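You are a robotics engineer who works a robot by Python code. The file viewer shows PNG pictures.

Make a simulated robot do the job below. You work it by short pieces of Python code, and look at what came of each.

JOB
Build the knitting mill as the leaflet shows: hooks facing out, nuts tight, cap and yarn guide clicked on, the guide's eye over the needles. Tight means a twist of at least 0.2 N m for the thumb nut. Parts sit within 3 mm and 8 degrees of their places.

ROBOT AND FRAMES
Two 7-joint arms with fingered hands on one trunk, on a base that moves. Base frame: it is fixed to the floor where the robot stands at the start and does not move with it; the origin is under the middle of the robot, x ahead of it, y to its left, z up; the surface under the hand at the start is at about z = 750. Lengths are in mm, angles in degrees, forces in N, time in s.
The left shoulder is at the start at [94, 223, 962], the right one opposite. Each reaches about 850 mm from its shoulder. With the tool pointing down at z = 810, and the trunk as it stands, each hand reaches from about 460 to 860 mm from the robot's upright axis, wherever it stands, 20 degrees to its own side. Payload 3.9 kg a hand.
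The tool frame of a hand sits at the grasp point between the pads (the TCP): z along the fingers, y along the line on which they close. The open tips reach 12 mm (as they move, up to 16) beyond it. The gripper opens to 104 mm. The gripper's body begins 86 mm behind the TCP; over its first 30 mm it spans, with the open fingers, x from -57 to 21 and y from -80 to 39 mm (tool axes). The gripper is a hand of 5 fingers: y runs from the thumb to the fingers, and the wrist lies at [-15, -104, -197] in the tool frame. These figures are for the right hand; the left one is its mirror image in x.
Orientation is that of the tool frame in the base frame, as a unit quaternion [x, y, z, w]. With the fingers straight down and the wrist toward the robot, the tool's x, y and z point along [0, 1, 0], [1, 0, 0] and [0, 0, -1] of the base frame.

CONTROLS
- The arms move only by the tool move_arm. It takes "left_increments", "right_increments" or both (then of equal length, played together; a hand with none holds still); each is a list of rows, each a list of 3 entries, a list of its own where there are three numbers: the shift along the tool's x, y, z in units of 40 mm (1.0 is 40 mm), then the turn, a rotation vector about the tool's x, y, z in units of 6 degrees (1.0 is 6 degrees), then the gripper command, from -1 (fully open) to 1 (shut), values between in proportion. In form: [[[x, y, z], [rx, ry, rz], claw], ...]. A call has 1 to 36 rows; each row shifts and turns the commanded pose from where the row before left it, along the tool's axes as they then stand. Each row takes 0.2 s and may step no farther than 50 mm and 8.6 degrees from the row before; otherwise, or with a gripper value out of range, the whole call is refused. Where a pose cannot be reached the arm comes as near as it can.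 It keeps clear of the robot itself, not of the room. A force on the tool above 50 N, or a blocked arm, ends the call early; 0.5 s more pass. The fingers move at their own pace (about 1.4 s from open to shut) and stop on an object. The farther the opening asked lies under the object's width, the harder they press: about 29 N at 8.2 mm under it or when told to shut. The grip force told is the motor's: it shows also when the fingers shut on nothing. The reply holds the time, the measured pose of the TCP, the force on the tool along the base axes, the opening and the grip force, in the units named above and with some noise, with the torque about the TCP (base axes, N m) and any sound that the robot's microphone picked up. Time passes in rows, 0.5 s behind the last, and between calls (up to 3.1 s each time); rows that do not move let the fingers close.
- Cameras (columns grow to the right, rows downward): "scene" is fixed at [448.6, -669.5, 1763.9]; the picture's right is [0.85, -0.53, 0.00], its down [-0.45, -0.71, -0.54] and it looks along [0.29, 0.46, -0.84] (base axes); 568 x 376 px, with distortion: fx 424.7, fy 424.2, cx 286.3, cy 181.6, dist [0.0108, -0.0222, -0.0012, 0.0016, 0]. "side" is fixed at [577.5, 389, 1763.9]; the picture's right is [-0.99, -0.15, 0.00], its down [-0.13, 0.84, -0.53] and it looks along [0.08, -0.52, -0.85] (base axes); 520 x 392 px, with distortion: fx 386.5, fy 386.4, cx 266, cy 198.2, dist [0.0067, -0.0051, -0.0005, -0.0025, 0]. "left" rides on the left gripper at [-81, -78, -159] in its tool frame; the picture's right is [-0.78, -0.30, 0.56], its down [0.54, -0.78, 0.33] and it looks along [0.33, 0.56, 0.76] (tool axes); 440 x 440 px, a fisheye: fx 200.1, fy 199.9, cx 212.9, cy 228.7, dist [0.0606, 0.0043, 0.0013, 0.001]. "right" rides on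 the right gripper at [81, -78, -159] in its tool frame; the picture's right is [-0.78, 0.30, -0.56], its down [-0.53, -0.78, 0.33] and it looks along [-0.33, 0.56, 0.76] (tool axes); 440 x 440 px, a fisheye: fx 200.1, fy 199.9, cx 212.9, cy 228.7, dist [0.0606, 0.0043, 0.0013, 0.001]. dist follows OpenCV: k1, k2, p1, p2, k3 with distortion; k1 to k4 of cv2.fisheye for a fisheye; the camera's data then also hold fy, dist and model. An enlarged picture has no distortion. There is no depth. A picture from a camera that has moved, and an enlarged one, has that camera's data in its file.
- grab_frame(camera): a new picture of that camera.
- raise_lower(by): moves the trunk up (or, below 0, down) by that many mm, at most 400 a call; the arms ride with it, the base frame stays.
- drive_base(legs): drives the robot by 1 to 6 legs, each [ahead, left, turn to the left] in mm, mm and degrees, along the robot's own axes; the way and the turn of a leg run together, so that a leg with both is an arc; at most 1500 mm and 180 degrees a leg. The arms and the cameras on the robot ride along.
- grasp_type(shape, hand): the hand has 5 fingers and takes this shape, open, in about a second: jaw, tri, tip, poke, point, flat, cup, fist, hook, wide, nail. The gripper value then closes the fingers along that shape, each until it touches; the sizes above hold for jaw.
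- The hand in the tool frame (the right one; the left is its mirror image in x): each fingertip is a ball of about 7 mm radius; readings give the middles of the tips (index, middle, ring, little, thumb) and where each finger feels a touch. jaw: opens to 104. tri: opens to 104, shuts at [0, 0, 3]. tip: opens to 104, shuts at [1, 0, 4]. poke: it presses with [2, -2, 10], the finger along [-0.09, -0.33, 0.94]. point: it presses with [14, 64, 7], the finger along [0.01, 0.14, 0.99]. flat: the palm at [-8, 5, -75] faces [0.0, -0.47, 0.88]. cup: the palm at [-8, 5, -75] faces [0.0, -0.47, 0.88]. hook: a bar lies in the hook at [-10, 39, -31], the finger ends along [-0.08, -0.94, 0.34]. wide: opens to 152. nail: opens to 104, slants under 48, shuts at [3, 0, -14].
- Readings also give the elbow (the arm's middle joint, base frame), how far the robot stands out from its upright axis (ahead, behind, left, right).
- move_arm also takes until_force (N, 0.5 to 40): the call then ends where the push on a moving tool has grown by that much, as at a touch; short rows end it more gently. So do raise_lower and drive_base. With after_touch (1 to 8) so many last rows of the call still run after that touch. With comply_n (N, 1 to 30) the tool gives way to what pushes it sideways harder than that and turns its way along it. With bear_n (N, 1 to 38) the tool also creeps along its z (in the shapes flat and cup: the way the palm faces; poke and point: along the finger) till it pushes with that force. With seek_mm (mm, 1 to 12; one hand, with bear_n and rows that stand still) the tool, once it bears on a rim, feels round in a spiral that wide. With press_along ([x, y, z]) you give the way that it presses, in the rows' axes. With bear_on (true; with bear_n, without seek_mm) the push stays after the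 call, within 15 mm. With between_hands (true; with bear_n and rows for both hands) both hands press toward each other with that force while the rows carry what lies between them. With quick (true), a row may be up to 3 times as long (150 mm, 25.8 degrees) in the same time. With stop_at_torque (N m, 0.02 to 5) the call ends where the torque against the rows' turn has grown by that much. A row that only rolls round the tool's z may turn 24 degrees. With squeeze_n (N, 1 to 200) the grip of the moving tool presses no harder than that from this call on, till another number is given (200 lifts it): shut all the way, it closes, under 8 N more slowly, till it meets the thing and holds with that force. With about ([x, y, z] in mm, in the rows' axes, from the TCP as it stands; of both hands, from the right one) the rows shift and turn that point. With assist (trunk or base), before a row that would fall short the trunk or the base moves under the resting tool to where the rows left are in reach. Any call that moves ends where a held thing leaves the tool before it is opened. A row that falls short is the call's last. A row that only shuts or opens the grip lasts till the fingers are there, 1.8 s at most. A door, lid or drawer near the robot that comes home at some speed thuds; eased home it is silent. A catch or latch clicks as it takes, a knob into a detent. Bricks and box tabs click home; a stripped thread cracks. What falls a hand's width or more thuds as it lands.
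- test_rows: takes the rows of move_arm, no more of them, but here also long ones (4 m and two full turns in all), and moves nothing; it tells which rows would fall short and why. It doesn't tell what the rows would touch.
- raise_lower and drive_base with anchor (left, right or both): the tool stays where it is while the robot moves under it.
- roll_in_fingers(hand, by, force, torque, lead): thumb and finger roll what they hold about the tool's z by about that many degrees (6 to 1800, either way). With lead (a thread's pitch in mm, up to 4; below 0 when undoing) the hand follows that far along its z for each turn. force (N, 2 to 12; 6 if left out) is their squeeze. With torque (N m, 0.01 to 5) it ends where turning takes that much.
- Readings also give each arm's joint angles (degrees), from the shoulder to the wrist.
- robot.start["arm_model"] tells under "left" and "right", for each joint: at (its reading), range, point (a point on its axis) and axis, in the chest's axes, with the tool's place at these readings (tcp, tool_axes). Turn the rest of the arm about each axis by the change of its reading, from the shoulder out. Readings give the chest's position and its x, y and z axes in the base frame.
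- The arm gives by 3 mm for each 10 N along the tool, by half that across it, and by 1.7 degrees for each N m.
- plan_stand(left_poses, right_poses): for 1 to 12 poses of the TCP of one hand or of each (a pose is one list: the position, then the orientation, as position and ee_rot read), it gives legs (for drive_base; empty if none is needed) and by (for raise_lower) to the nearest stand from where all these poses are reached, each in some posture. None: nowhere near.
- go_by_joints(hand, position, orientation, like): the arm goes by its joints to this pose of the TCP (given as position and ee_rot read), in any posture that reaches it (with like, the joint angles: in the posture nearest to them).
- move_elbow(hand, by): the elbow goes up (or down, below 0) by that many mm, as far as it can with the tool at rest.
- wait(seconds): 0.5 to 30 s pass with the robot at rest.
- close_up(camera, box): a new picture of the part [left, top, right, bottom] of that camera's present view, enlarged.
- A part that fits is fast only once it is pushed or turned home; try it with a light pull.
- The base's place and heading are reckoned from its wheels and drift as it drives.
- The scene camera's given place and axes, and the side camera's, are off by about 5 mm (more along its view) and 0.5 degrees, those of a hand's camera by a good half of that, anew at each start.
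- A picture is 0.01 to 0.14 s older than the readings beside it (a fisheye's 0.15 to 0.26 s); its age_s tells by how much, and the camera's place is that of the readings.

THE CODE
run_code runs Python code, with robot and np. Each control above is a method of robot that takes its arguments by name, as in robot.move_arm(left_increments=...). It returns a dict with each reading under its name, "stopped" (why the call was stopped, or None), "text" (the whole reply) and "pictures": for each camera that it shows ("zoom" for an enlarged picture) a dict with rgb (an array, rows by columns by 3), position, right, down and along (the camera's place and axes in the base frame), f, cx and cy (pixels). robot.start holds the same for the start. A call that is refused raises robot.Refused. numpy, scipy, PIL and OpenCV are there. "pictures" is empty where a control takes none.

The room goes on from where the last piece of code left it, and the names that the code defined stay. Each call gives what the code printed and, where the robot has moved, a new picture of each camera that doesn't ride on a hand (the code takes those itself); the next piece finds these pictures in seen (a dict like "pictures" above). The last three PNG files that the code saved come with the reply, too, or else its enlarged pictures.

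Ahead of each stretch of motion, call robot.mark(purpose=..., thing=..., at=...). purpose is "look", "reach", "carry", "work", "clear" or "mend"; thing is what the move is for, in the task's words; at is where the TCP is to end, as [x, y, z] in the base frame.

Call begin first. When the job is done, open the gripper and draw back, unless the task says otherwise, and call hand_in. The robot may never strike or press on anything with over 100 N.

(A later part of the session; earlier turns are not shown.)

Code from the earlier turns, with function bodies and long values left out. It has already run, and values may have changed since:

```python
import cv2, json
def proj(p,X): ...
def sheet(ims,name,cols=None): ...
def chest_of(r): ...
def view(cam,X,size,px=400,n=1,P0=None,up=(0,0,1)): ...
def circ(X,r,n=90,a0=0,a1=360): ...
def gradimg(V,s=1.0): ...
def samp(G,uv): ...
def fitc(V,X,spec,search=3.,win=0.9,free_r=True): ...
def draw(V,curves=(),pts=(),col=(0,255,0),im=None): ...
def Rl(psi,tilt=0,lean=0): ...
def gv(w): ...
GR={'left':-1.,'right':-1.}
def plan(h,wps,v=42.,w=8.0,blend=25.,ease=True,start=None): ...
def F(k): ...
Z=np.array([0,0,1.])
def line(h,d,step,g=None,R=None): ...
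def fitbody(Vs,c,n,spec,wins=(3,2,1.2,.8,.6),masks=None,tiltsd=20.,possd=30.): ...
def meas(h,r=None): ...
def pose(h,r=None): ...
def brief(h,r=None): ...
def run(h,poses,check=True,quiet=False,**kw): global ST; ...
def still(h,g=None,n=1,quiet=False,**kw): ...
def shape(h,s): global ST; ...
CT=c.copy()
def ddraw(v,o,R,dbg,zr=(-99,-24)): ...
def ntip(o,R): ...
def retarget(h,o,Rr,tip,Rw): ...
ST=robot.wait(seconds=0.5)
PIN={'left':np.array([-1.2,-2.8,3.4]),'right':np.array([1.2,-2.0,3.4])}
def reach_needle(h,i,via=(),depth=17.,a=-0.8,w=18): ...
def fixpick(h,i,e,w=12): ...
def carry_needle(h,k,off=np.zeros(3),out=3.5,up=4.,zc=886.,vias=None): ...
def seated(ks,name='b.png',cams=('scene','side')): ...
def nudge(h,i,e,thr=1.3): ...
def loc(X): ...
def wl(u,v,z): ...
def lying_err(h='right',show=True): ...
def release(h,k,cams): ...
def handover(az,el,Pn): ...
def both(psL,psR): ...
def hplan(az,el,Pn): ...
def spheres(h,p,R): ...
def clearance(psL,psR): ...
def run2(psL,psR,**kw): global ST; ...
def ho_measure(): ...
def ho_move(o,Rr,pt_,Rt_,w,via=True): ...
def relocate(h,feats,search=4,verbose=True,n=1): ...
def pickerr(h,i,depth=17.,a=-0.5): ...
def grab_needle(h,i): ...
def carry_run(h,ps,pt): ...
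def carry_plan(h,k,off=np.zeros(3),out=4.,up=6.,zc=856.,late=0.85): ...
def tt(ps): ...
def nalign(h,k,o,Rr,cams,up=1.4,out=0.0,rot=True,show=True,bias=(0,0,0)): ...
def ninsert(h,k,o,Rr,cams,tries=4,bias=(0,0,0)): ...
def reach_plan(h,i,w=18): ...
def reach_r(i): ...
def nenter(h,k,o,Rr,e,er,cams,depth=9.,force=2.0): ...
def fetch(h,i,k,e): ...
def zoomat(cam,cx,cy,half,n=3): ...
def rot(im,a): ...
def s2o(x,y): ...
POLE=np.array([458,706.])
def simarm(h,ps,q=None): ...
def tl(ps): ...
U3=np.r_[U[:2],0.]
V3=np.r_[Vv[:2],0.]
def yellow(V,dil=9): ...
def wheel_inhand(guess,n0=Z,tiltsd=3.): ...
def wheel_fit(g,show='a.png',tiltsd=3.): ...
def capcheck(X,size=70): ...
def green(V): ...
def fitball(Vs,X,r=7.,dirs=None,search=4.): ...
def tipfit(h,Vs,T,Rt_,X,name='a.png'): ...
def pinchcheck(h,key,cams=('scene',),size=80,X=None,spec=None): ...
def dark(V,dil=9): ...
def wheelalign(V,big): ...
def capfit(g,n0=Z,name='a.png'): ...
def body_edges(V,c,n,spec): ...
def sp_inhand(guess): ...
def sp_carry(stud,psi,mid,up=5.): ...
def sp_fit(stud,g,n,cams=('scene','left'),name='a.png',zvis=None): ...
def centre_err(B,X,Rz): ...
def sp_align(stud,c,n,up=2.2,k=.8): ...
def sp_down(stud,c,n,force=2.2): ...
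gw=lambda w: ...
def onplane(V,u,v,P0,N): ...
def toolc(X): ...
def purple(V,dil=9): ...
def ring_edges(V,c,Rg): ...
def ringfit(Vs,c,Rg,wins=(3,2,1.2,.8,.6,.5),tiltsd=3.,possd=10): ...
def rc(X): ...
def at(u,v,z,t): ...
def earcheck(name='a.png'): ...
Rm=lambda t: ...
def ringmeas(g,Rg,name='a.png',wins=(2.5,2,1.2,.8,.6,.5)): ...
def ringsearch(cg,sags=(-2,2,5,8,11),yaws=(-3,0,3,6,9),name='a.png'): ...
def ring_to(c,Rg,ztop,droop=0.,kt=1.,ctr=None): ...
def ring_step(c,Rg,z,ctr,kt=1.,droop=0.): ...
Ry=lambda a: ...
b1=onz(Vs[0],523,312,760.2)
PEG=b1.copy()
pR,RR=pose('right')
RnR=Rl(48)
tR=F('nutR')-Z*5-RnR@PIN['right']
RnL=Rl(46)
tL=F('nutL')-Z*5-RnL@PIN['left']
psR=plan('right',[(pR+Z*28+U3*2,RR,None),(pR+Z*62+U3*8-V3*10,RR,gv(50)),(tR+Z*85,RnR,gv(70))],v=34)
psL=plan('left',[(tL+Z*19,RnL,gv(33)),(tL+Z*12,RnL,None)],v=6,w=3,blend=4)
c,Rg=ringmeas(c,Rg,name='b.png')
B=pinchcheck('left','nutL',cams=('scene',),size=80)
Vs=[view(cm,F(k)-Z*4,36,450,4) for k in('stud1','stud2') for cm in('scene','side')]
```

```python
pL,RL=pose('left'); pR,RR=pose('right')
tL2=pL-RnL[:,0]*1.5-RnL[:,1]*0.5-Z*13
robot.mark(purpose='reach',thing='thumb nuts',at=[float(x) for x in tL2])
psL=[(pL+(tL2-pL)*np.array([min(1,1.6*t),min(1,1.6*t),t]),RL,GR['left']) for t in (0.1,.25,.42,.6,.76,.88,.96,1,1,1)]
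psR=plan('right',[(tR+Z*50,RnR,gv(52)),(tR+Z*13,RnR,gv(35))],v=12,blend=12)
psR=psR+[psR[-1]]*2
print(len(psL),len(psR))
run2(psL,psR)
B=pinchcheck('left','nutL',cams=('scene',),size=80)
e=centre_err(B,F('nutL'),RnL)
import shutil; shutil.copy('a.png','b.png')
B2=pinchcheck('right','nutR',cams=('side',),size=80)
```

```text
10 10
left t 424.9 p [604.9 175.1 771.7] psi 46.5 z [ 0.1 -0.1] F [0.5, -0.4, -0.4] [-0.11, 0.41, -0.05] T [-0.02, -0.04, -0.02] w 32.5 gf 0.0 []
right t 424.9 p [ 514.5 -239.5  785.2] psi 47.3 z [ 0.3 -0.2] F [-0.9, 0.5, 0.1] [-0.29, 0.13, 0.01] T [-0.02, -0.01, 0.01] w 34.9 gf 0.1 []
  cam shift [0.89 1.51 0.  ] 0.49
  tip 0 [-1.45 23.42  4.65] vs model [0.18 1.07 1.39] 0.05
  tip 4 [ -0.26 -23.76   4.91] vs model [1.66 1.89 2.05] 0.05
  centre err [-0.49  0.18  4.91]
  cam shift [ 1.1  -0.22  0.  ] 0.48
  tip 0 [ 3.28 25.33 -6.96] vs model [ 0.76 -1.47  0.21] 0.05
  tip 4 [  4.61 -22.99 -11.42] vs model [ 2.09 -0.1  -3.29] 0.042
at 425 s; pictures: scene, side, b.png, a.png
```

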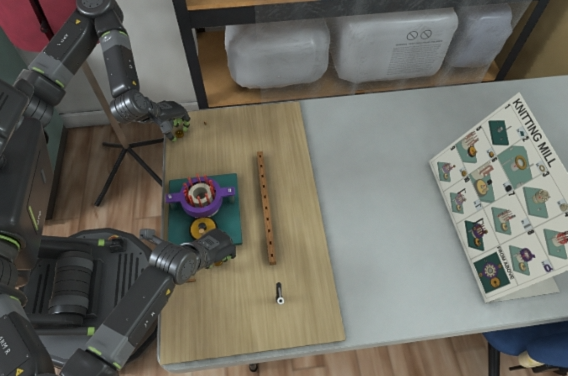

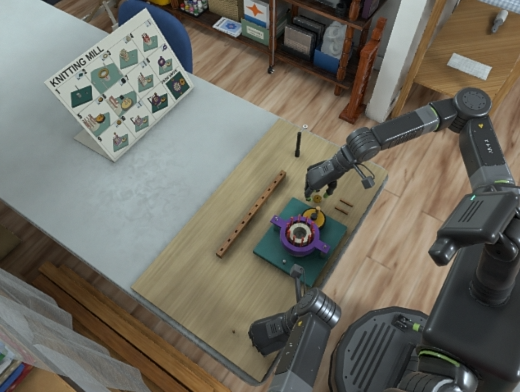

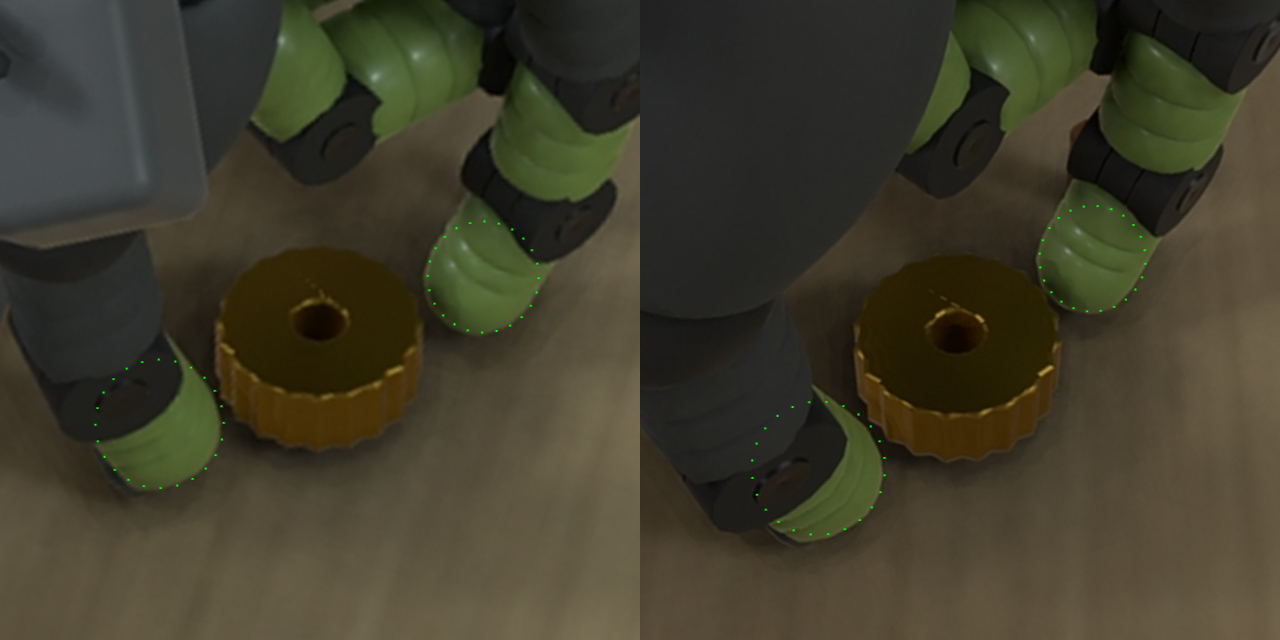

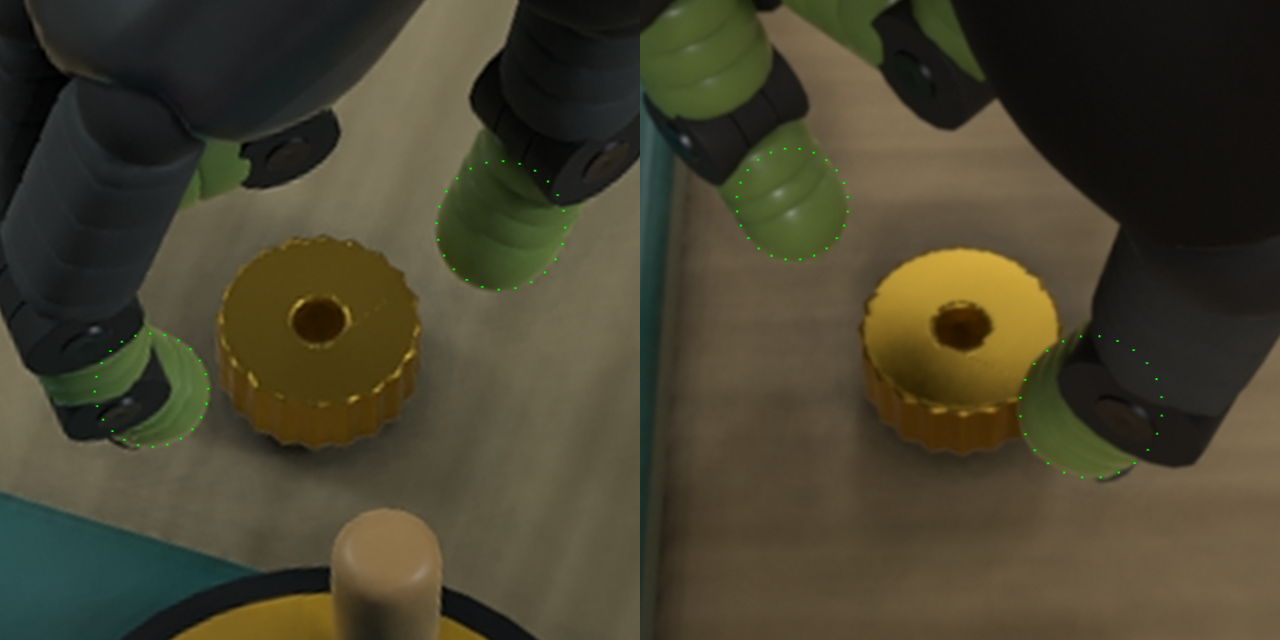

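```python
still('left',1.0,1,squeeze_n=7); still('left',1.0,1)
pR,RR=pose('right')
tR2=pR-RnR[:,0]*2.8-RnR[:,1]*1.3-Z*12.5
robot.mark(purpose='reach',thing='right thumb nut',at=[float(x) for x in tR2])
run('right',[(pR+(tR2-pR)*np.array([min(1,1.6*t),min(1,1.6*t),t]),RR,GR['right']) for t in (.15,.4,.65,.85,1,1,1)],check=False)
B2=pinchcheck('right','nutR',cams=('side',),size=80)
shutil.copy('a.png','b.png')
Vs=[view('scene',F('nutL')-Z*3,70,600,4),view('left',F('nutL')-Z*3,70,600,3),view('side',PEG+Z*6,70,600,3)]
sheet([draw(v,[circ(F('nutL'),12.5,30),circ(PEG,3,12)]) for v in Vs],'a.png',3)
```

```text
left t 426.3 p [604.9 175.1 771.6] psi 46.5 z [ 0.1 -0.1] F [-0.5, 0.5, -0.1] [0.25, 0.27, 0.28] T [0.02, -0.01, 0.01] w 20.2 gf 6.4 ['left_touch: [[1.4, 11.6, 4.2], -, -, -, [1.5, -14.0, 3.6]]']
   meas-cmd [-0.98 -2.22 -0.36] [-0.06 -0.09  0.46] rows 1
left t 426.7 p [604.9 175.1 771.6] psi 46.5 z [ 0.1 -0.1] F [0.6, 0.4, 0.3] [0.0, 0.16, 0.02] T [0.01, 0.03, -0.02] w 20.2 gf 7.4 ['left_touch: [[0.7, 11.8, 3.9], -, -, -, [1.2, -12.9, 3.0]]']
   meas-cmd [-0.98 -2.22 -0.36] [-0.06 -0.09  0.46] rows 1
right t 428.2 p [ 515.5 -241.2  773.3] psi 47.3 z [ 0.2 -0.3] F [0.5, 0.1, 0.1] [-0.32, 0.38, 0.28] T [-0.01, 0.01, -0.02] w 34.7 gf 0.1 ['left_touch: [[1.5, 11.9, 3.5], -, -, -, [1.5, -12.5, 3.5]]']
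   meas-cmd [-0.23  5.64 -0.17] [-0.28 -0.22 -0.71] rows 7
  cam shift [2.1  0.07 0.  ] 0.62
  tip 0 [ 0.88 25.47  3.51] vs model [ 1.13 -0.26 -1.84] 0.05
  tip 4 [  1.71 -24.42   1.32] vs model [ 1.96 -0.44 -3.14] 0.049
at 428 s; pictures: scene, side, b.png, a.png
```

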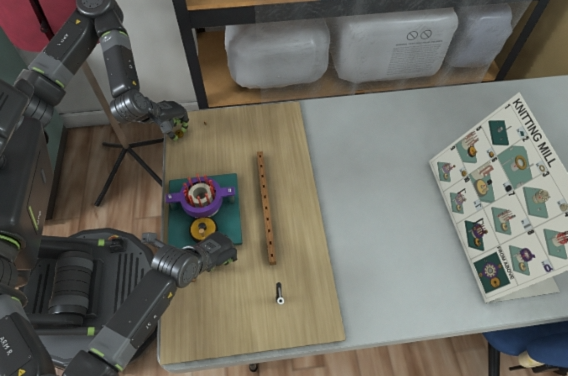

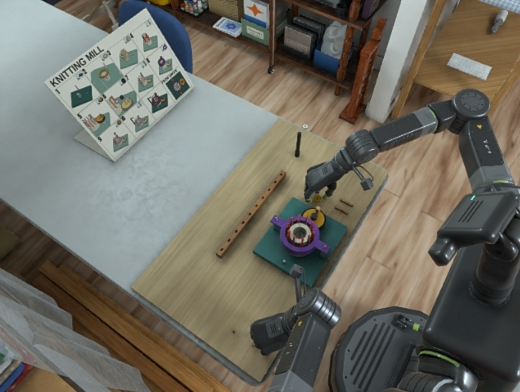

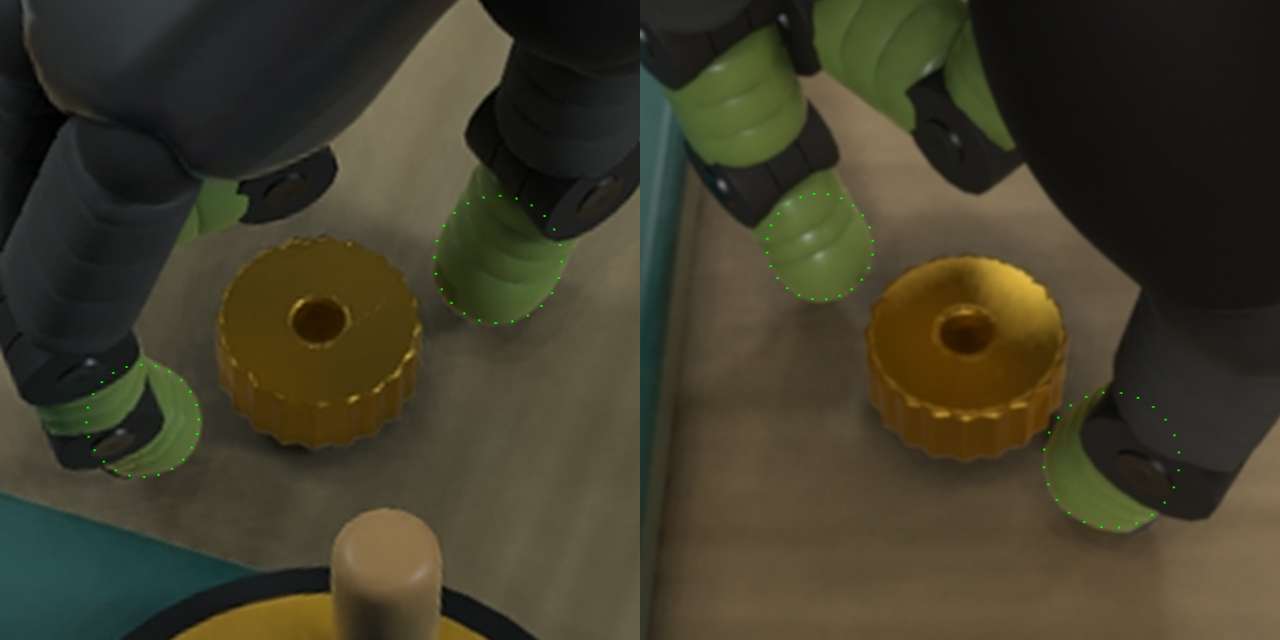

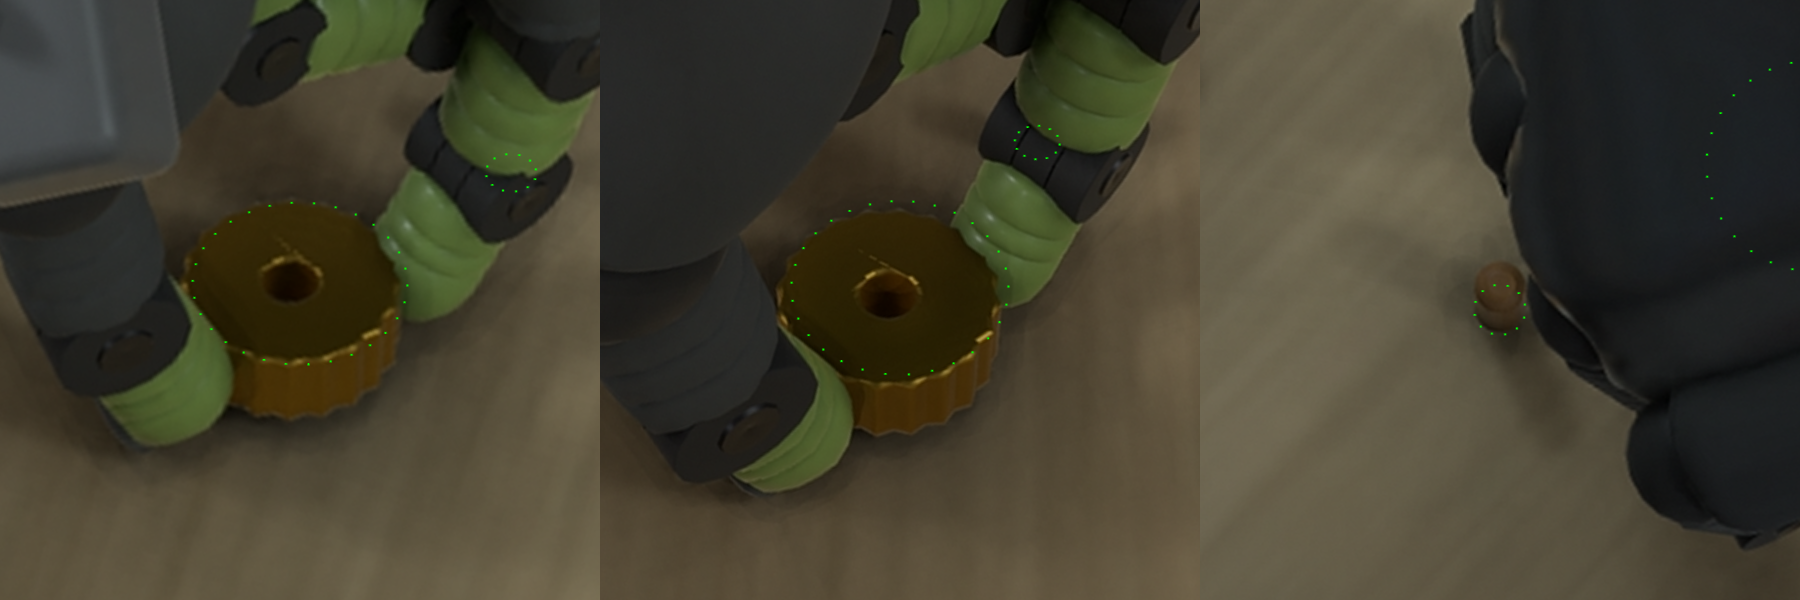

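```python
pL,RL=pose('left'); pR,RR=pose('right'); ch=chest_of(ST)
# nut top centre in the left tool frame (commanded pose), from the last scene picture
NS=[(3.4,0,'all'),(12.3,0,'all')]
v=view('scene',F('nutL')-Z*3,70,600,4); Xn,sp,q=fitc(v,F('nutL')+np.array([-.8,0.3,0]),NS,search=2,free_r=False); print(Xn-F('nutL'),q)
NUT_L=RL.T@(Xn-pL); print('nut top in tool',NUT_L, 'in measured tool',meas('left')[1].T@(Xn-meas('left')[0]))
Rs2=Rl(-52); top=F('stud2')+Z*(14.3+9); t2=top-Rs2@NUT_L
robot.mark(purpose='carry',thing='left thumb nut',at=[float(x) for x in t2])
ps0=[(pL+Z*d,RL,1.) for d in (4,12)]
psL=ps0+plan('left',[(pL+Z*60-V3*10,RL,None),(0.5*(pL+t2)*[1,1,0]+Z*900-U3*15,Rl(10),None),(t2+Z*28-U3*3+V3*8,Rl(-47),None),(t2,Rs2,None)],v=30,w=7.5,start=(ps0[-1][0],RL))
psL+=[psL[-1]]*2
o=simarm('left',psL); print(len(psL),np.round([np.linalg.norm(e[2][:2]-POLE[:2]) for e in o]))
tR3=pR-RnR[:,0]*1.0-RnR[:,1]*0.8-Z*1.5
psR=[(pR+(tR3-pR)*t,RR,GR['right']) for t in(.5,1)]
print(clearance(*both(psL,psR)))
run2(psL,psR)
S2=F('stud2')
Vs=[view(cm,S2+Z*6,80,600,3) for cm in('scene','side','left','right')]
sheet([draw(v,[circ(top,12.5,30),circ(S2-Z,2.9,12)]) for v in Vs],'a.png',2)
```

```text
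[-0.81  0.63 -0.  ] 0.38590478401252515
nut top in tool [ 1.19 -2.83 -2.6 ] in measured tool [ 2.91 -1.08 -2.97]
20 [282. 280. 280. 281. 290. 299. 309. 319. 328. 333. 338. 344. 350. 358. 368. 378. 389. 395. 395. 395.]
[256. 257. 254. 250. 232. 214. 201. 193. 189. 186. 184. 183. 178. 159. 140. 121. 105.  96.  96.  96.]
left t 432.9 p [486.4 -57.7 864.8] psi -51.7 z [-0.1  0.1] F [0.5, 0.5, -0.4] [-0.34, -0.15, -0.35] T [0.01, -0.02, -0.01] w 20.2 gf 7.4 ['left_touch: [[1.2, 12.7, 3.9], -, -, -, [1.3, -12.8, 2.8]]']
right t 432.9 p [ 515.  -244.5  771.2] psi 47.3 z [ 0.3 -0.2] F [-0.1, -0.1, 0.1] [0.07, 0.16, -0.08] T [-0.02, -0.01, -0.04] w 34.8 gf 0.1 ['left_touch: [[1.2, 12.7, 3.9], -, -, -, [1.3, -12.8, 2.8]]']
at 433 s; pictures: scene, side, a.png
```

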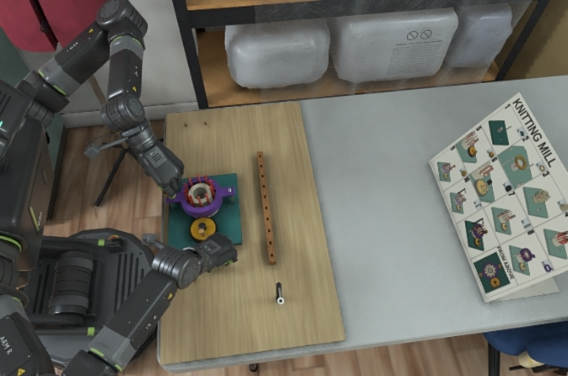

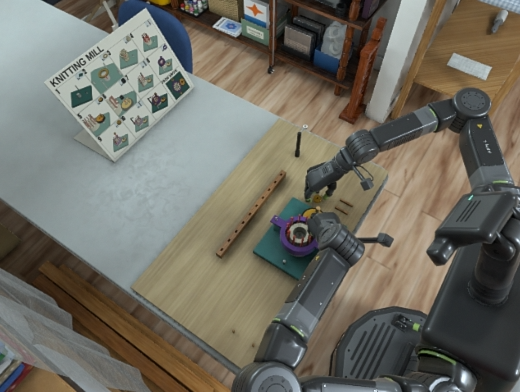

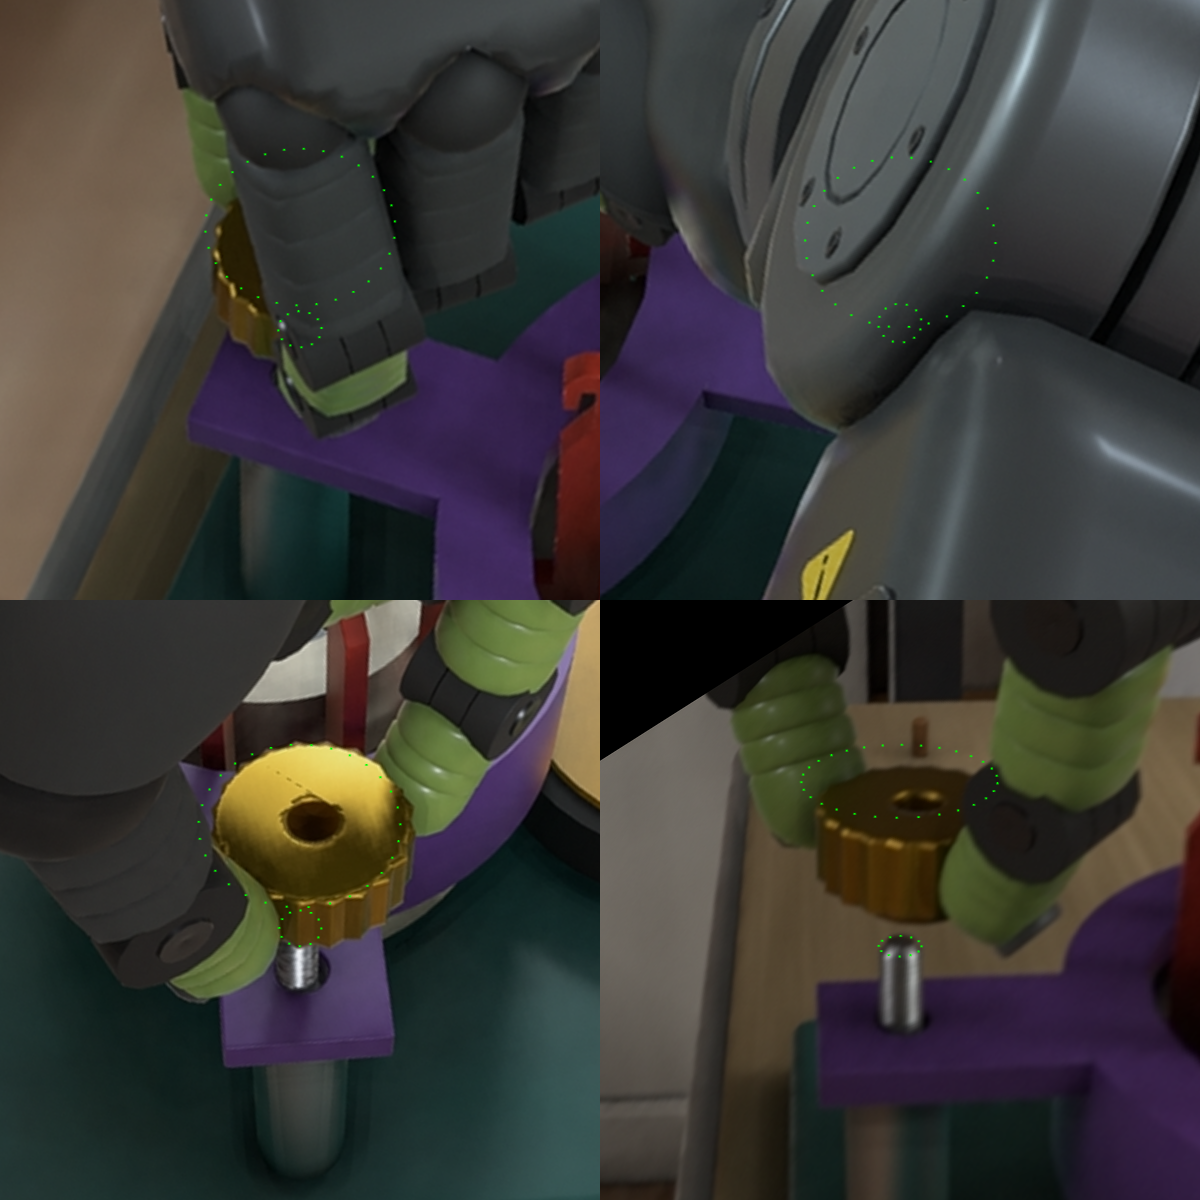

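```python
NB=[(3.5,0,'all'),(12.35,0,'all'),(12.35,-10,'near'),(12.45,(-9,-1),'side')]
def gold(v,k=5):
    a=cv2.GaussianBlur(v['rgb'].astype(np.float32),(0,0),1.5)+2; s=a.sum(2); m=((a[...,0]-a[...,2])/s>.33)&((a[...,0]-a[...,1])/s>.03)&(a[...,1]/s>.26)
    return cv2.dilate(m.astype(np.uint8),np.ones((k,k),np.uint8))>0
def nutfit(stud,g,n=Z,cams=('left','right'),zr=(-10,-3),name='a.png',size=56,tiltsd=4):
    S=F(stud); Vs=[]
    for cm in cams:
        v=view(cm,(S-Z*6+g)/2,size,800,3); a=v['along']; e=np.cross(a,Z); e/=np.linalg.norm(e); best=None
        for d0 in ([-3,-1.5,0,1.5,3] if cm in('left','right') else [0]):
            o_=fitbody([v],S+e*d0,Z,[(2.9,zr,'side')],wins=(1.2,.8,.5,.4),tiltsd=.001,possd=1.5)
            P,T=body_edges(v,o_[0],Z,[(2.9,zr,'side')]); uv=proj(v,P); gx,gy=gradimg(v,2); sc=np.linalg.norm(samp(gx,uv[None])[0],axis=-1); h_=len(sc)//2; sc=min(np.median(sc[:h_]),np.median(sc[h_:]))*o_[2]
            if best is None or sc>best[0]: best=(sc,o_)
        d=e*((best[1][0]-S)@e); v=dict(v); v['position']=v['position']-d; Vs.append(v); print('  align',cm,d,round(best[1][2],2))
    Ms=[gold(v,9)&(cv2.dilate((green(v)>.09).astype(np.uint8),np.ones((5,5),np.uint8))==0) for v in Vs]; best=None; rng=np.random.default_rng(0)
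    for i in range(16):
        o_=fitbody(Vs,g+rng.normal(0,1.,3)*(i>0),n,NB,wins=(2,1.4,1,.8,.6),masks=Ms,tiltsd=tiltsd,possd=8)
        if best is None or o_[2]>best[2]: best=o_
    c,n,q=best; b=c-n*14.2; print('  nut bottom - stud top',loc(b)-loc(S),'top',loc(c)-loc(S),'tilt',np.degrees([n@U3,n@V3]),round(q,2))
    sheet([draw(v,[body_edges(v,c,n,NB)[0][::2],circ(S-Z,2.9,12),circ(S-Z*11.1,2.9,12)]) for v in Vs],name); return c,n
cN,nN=nutfit('stud2',top+U3*2-V3*1.5-Z*2,zr=(-10,-6))
```

```text
align left [ 0.17  0.31 -0.  ] 0.59
  align right [-0.26  0.14 -0.  ] 0.4
  nut bottom - stud top [ 1.92 -2.15  6.79] top [ 2.08 -2.01 20.99] tilt [0.66 0.56] 0.12
at 433 s; pictures: a.png
```

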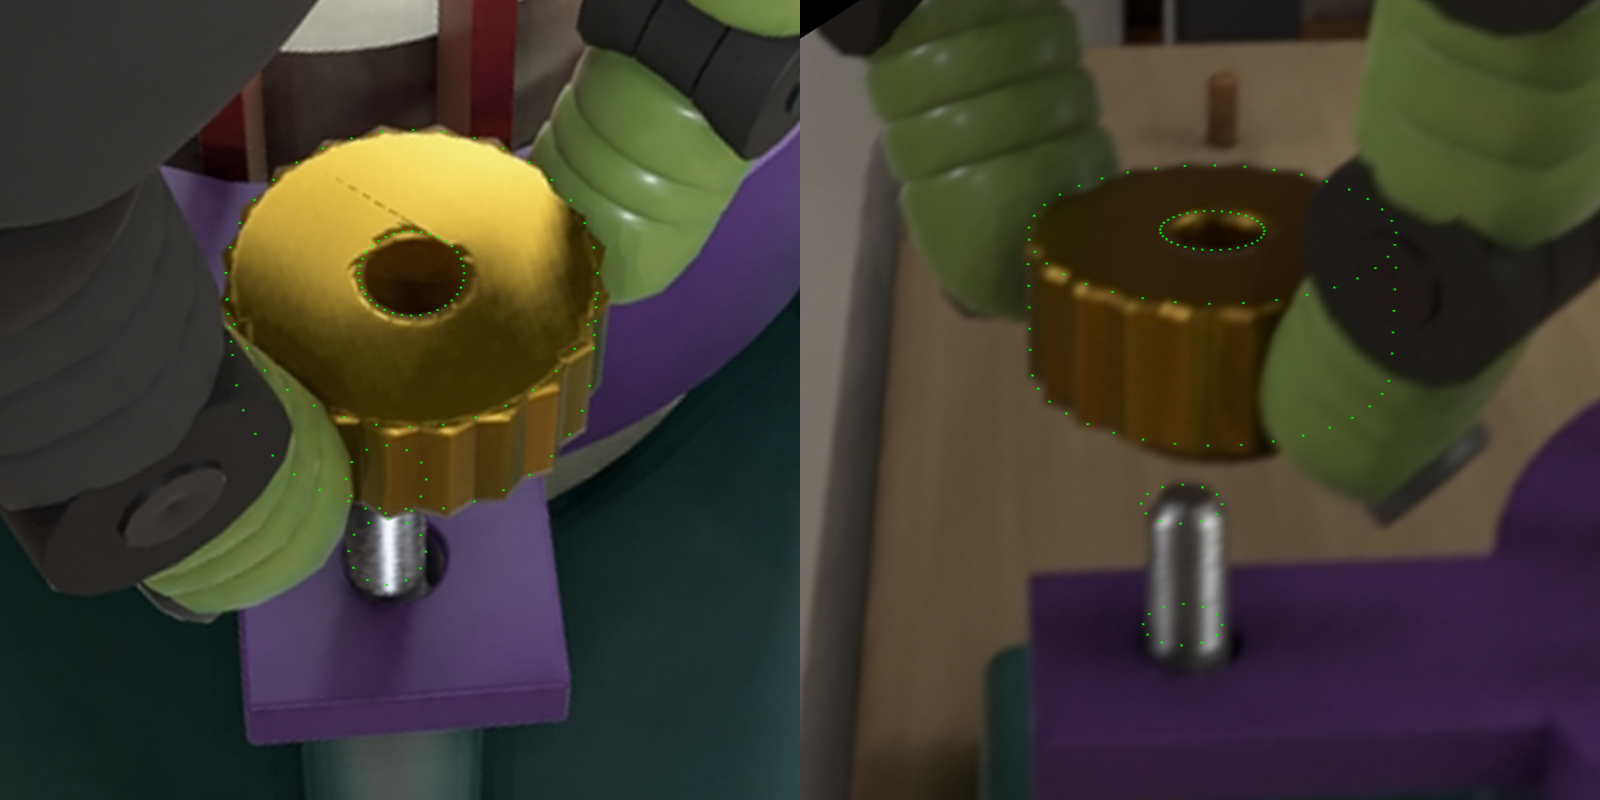

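```python
pL,RL=pose('left'); d=-U3*1.8+V3*2.0-Z*4.6
robot.mark(purpose='carry',thing='left thumb nut',at=[float(x) for x in pL+d-Z*4])
run('left',[(pL+d*np.array([.8,.8,.5]),RL,1.)]+[(pL+d,RL,1.)]*3,check=False)
cN,nN=nutfit('stud2',cN+d,zr=(-10,-7))
```

```text
left t 433.8 p [485.8 -55.3 861.6] psi -51.7 z [-0.1  0.1] F [-0.3, 0.6, -1.8] [-0.27, 0.03, -0.28] T [0.02, 0.02, 0.03] w 20.2 gf 6.9 ['left_touch: [[0.8, 12.0, 4.4], -, -, -, [1.5, -12.5, 3.4]]']
   meas-cmd [-0.11 -0.64  0.17] [0.1  0.13 0.25] rows 4
  align left [-0.9  -1.62  0.  ] 0.38
  align right [-0.25  0.13 -0.  ] 0.42
  nut bottom - stud top [ 0.32 -0.68  3.08] top [ 0.56 -0.73 17.28] tilt [ 0.97 -0.19] 0.1
at 434 s; pictures: scene, side, a.png
```

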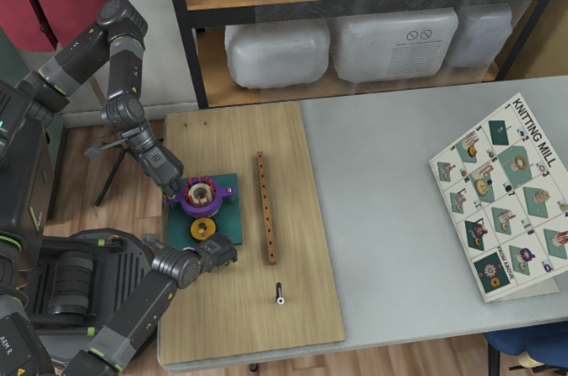

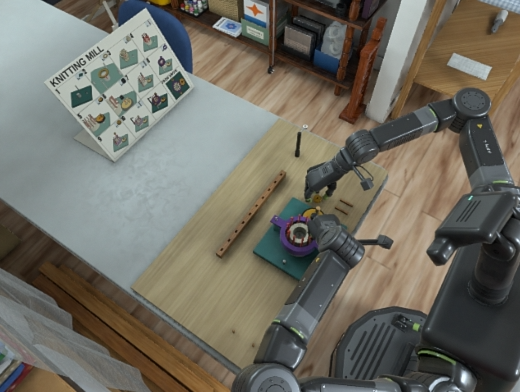

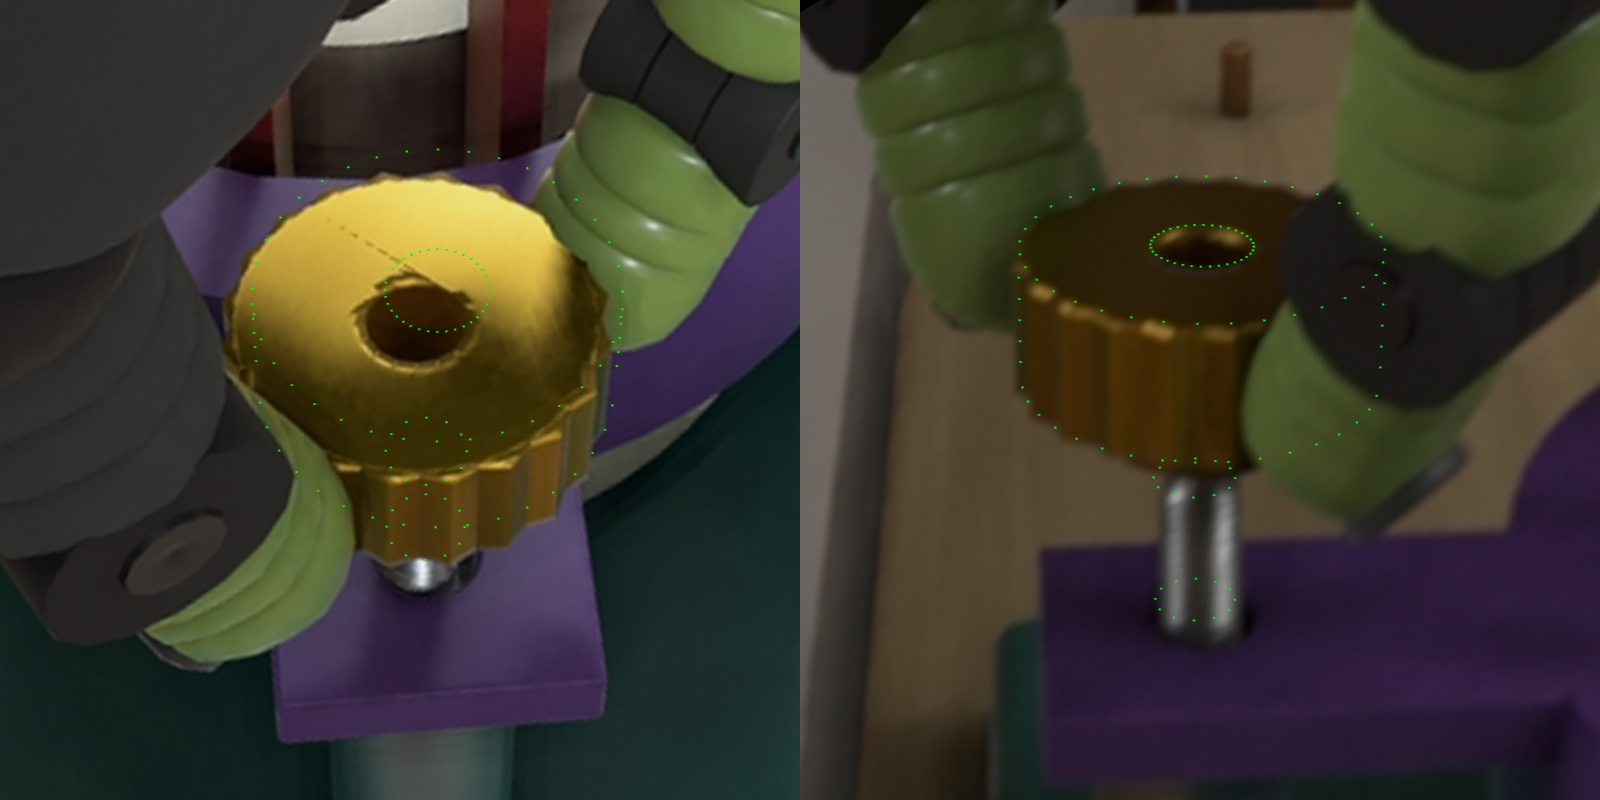

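```python
run('left',line('left',-Z*9,0.7),check=False,until_force=2.5)
def nutlook(stud,cams=('left','right'),dz=6,name='a.png',size=60):
    S=F(stud); Vs=[view(cm,S+Z*dz,size,800,3) for cm in cams]
    sheet([draw(v,[circ(S-Z,2.9,12),circ(S-Z*11.1,2.9,12),circ(S+Z*14.2,3.5,12)]) for v in Vs],name); return Vs
Vs=nutlook('stud2')
```

```text
left t 436.6 p [486.5 -55.5 853.1] psi -51.6 z [-0.2  0.1] F [-0.3, -0.8, 0.1]  T [0.01, 0.02, -0.03] w 20.2 gf 7.0 ['left_touch: [[2.2, 13.0, 3.3], -, -, -, [2.1, -12.8, 3.1]]']
   meas-cmd [ 0.59 -0.84  0.67] [0.09 0.24 0.37] rows 13
at 437 s; pictures: scene, side, a.png
```

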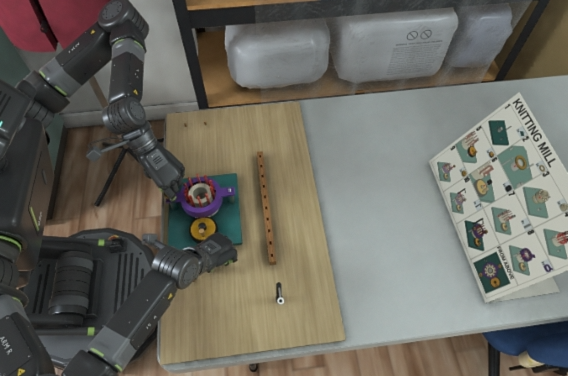

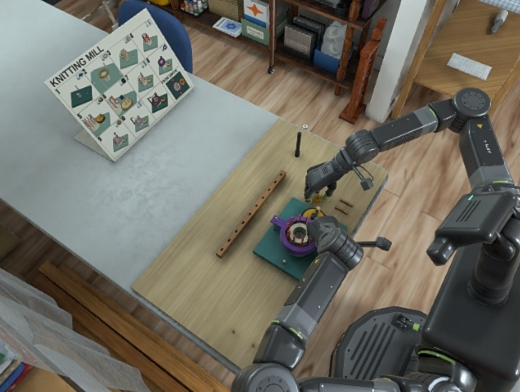

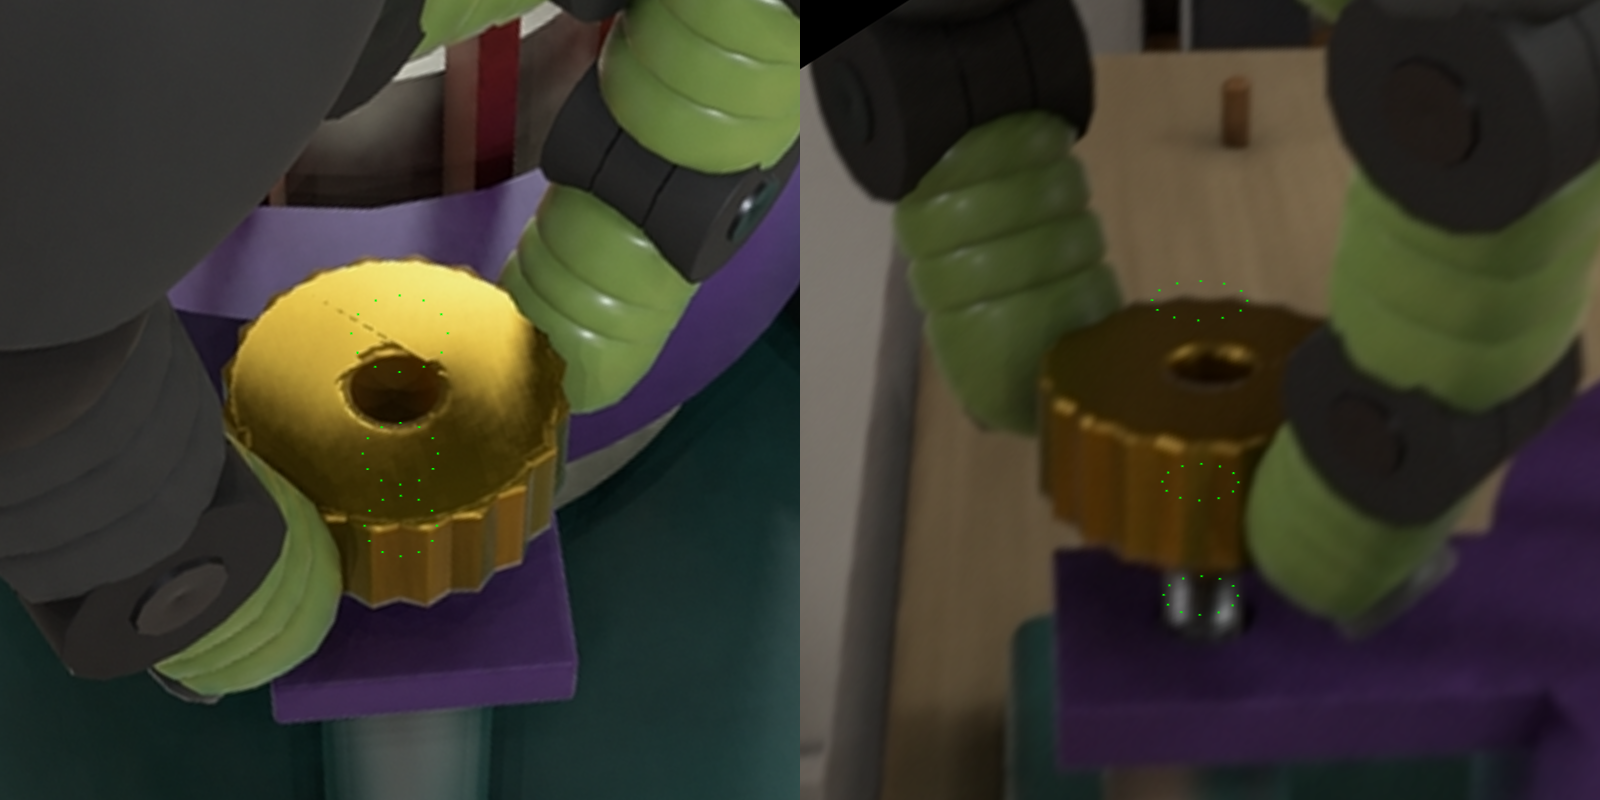

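```python
run('left',line('left',-Z*6-U3*0.3,0.6),check=False,until_force=2.5)
Vs=nutlook('stud2',dz=2)
```

```text
left t 438.4 p [485.5 -54.8 848.2] psi -51.7 z [-0.2 -0. ] F [-1.5, -1.3, -0.3]  T [-0.02, -0.04, 0.01] w 20.2 gf 7.2 ['left_touch: [[1.4, 12.1, 4.0], -, -, -, [1.0, -13.0, 2.9]]', 'stopped in row 6 (left hand): FORCE; ']
   meas-cmd [-0.21 -0.22  0.01] [-0.03  0.23  0.25] rows 11
at 438 s; pictures: scene, side, a.png
```

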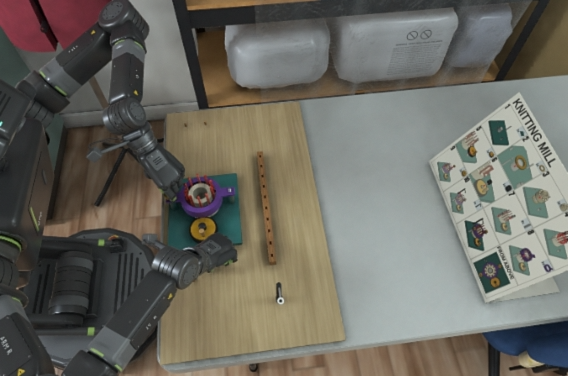

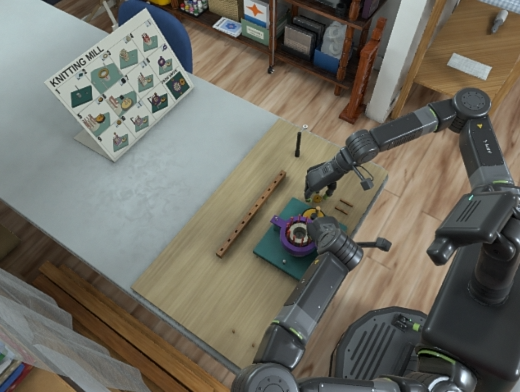

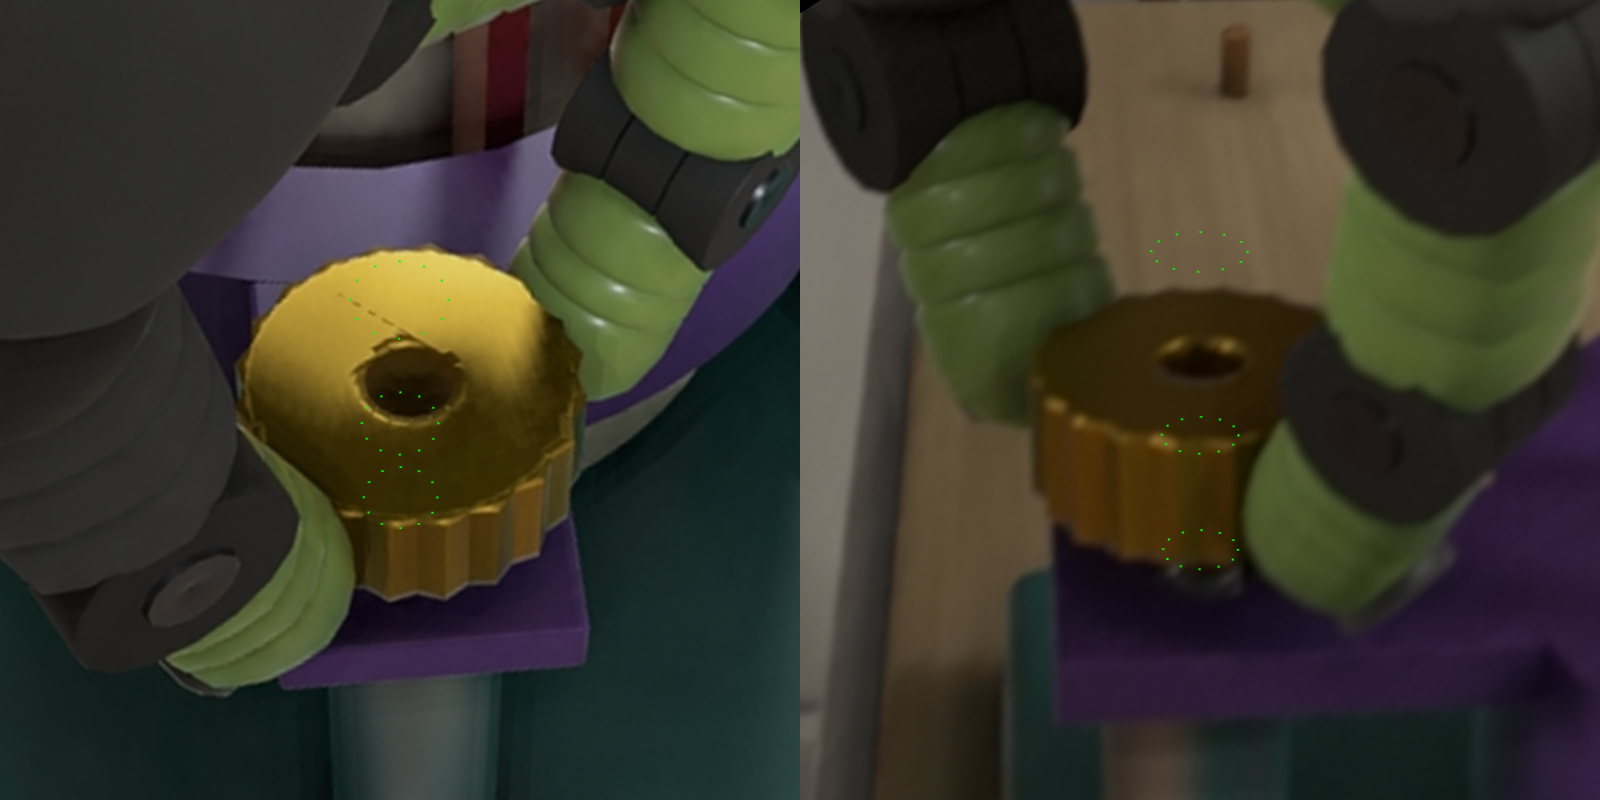

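```python
S2=F('stud2')
Vs=[view('right',S2+Z*20+U3*20,130,900,3),view('scene',S2+Z*20+U3*20,130,900,4)]
sheet([draw(v,[circ(np.r_[CT[:2],875.7],38,60)]) for v in Vs],'a.png')
```

```text
at 438 s; pictures: a.png
```

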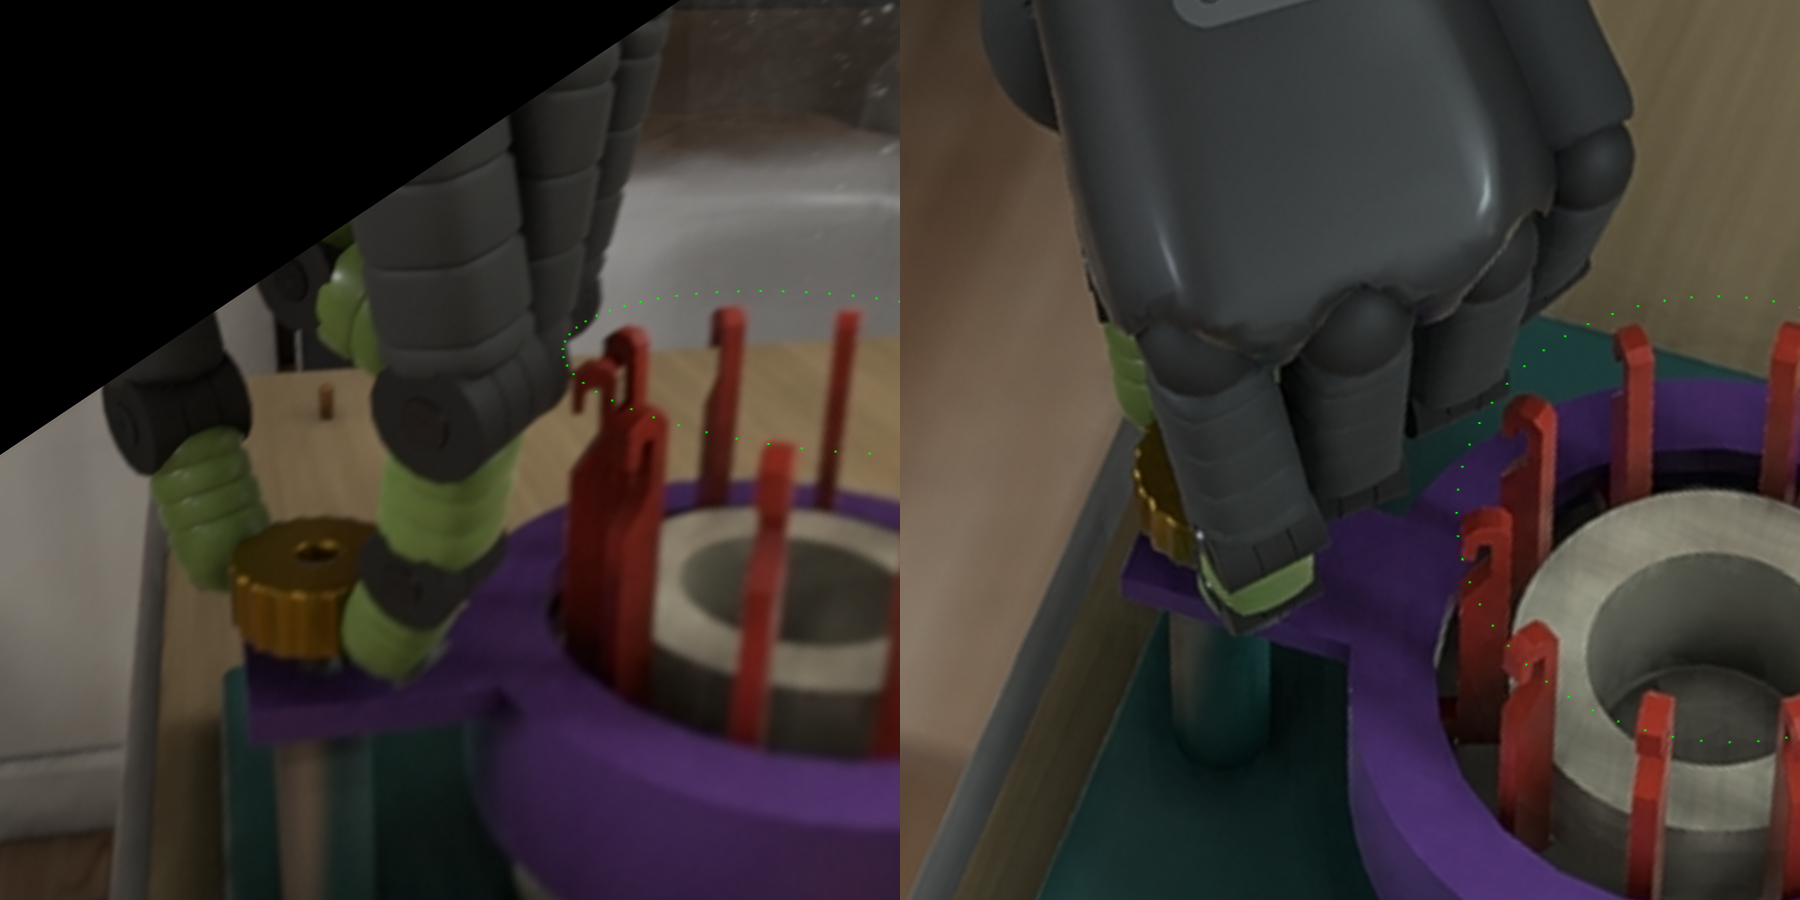

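```python
X0=S2+Z*36+U3*30
Vs=[view('right',X0,60,800,3),view('scene',X0,60,800,4),view('left',X0,90,800,3)]
sheet([draw(v,[circ(np.r_[CT[:2],875.7],38,120)]) for v in Vs[:2]],'a.png'); sheet([draw(Vs[2],[circ(np.r_[CT[:2],875.7],38,120)])],'b.png')
```

```text
at 438 s; pictures: a.png, b.png
```

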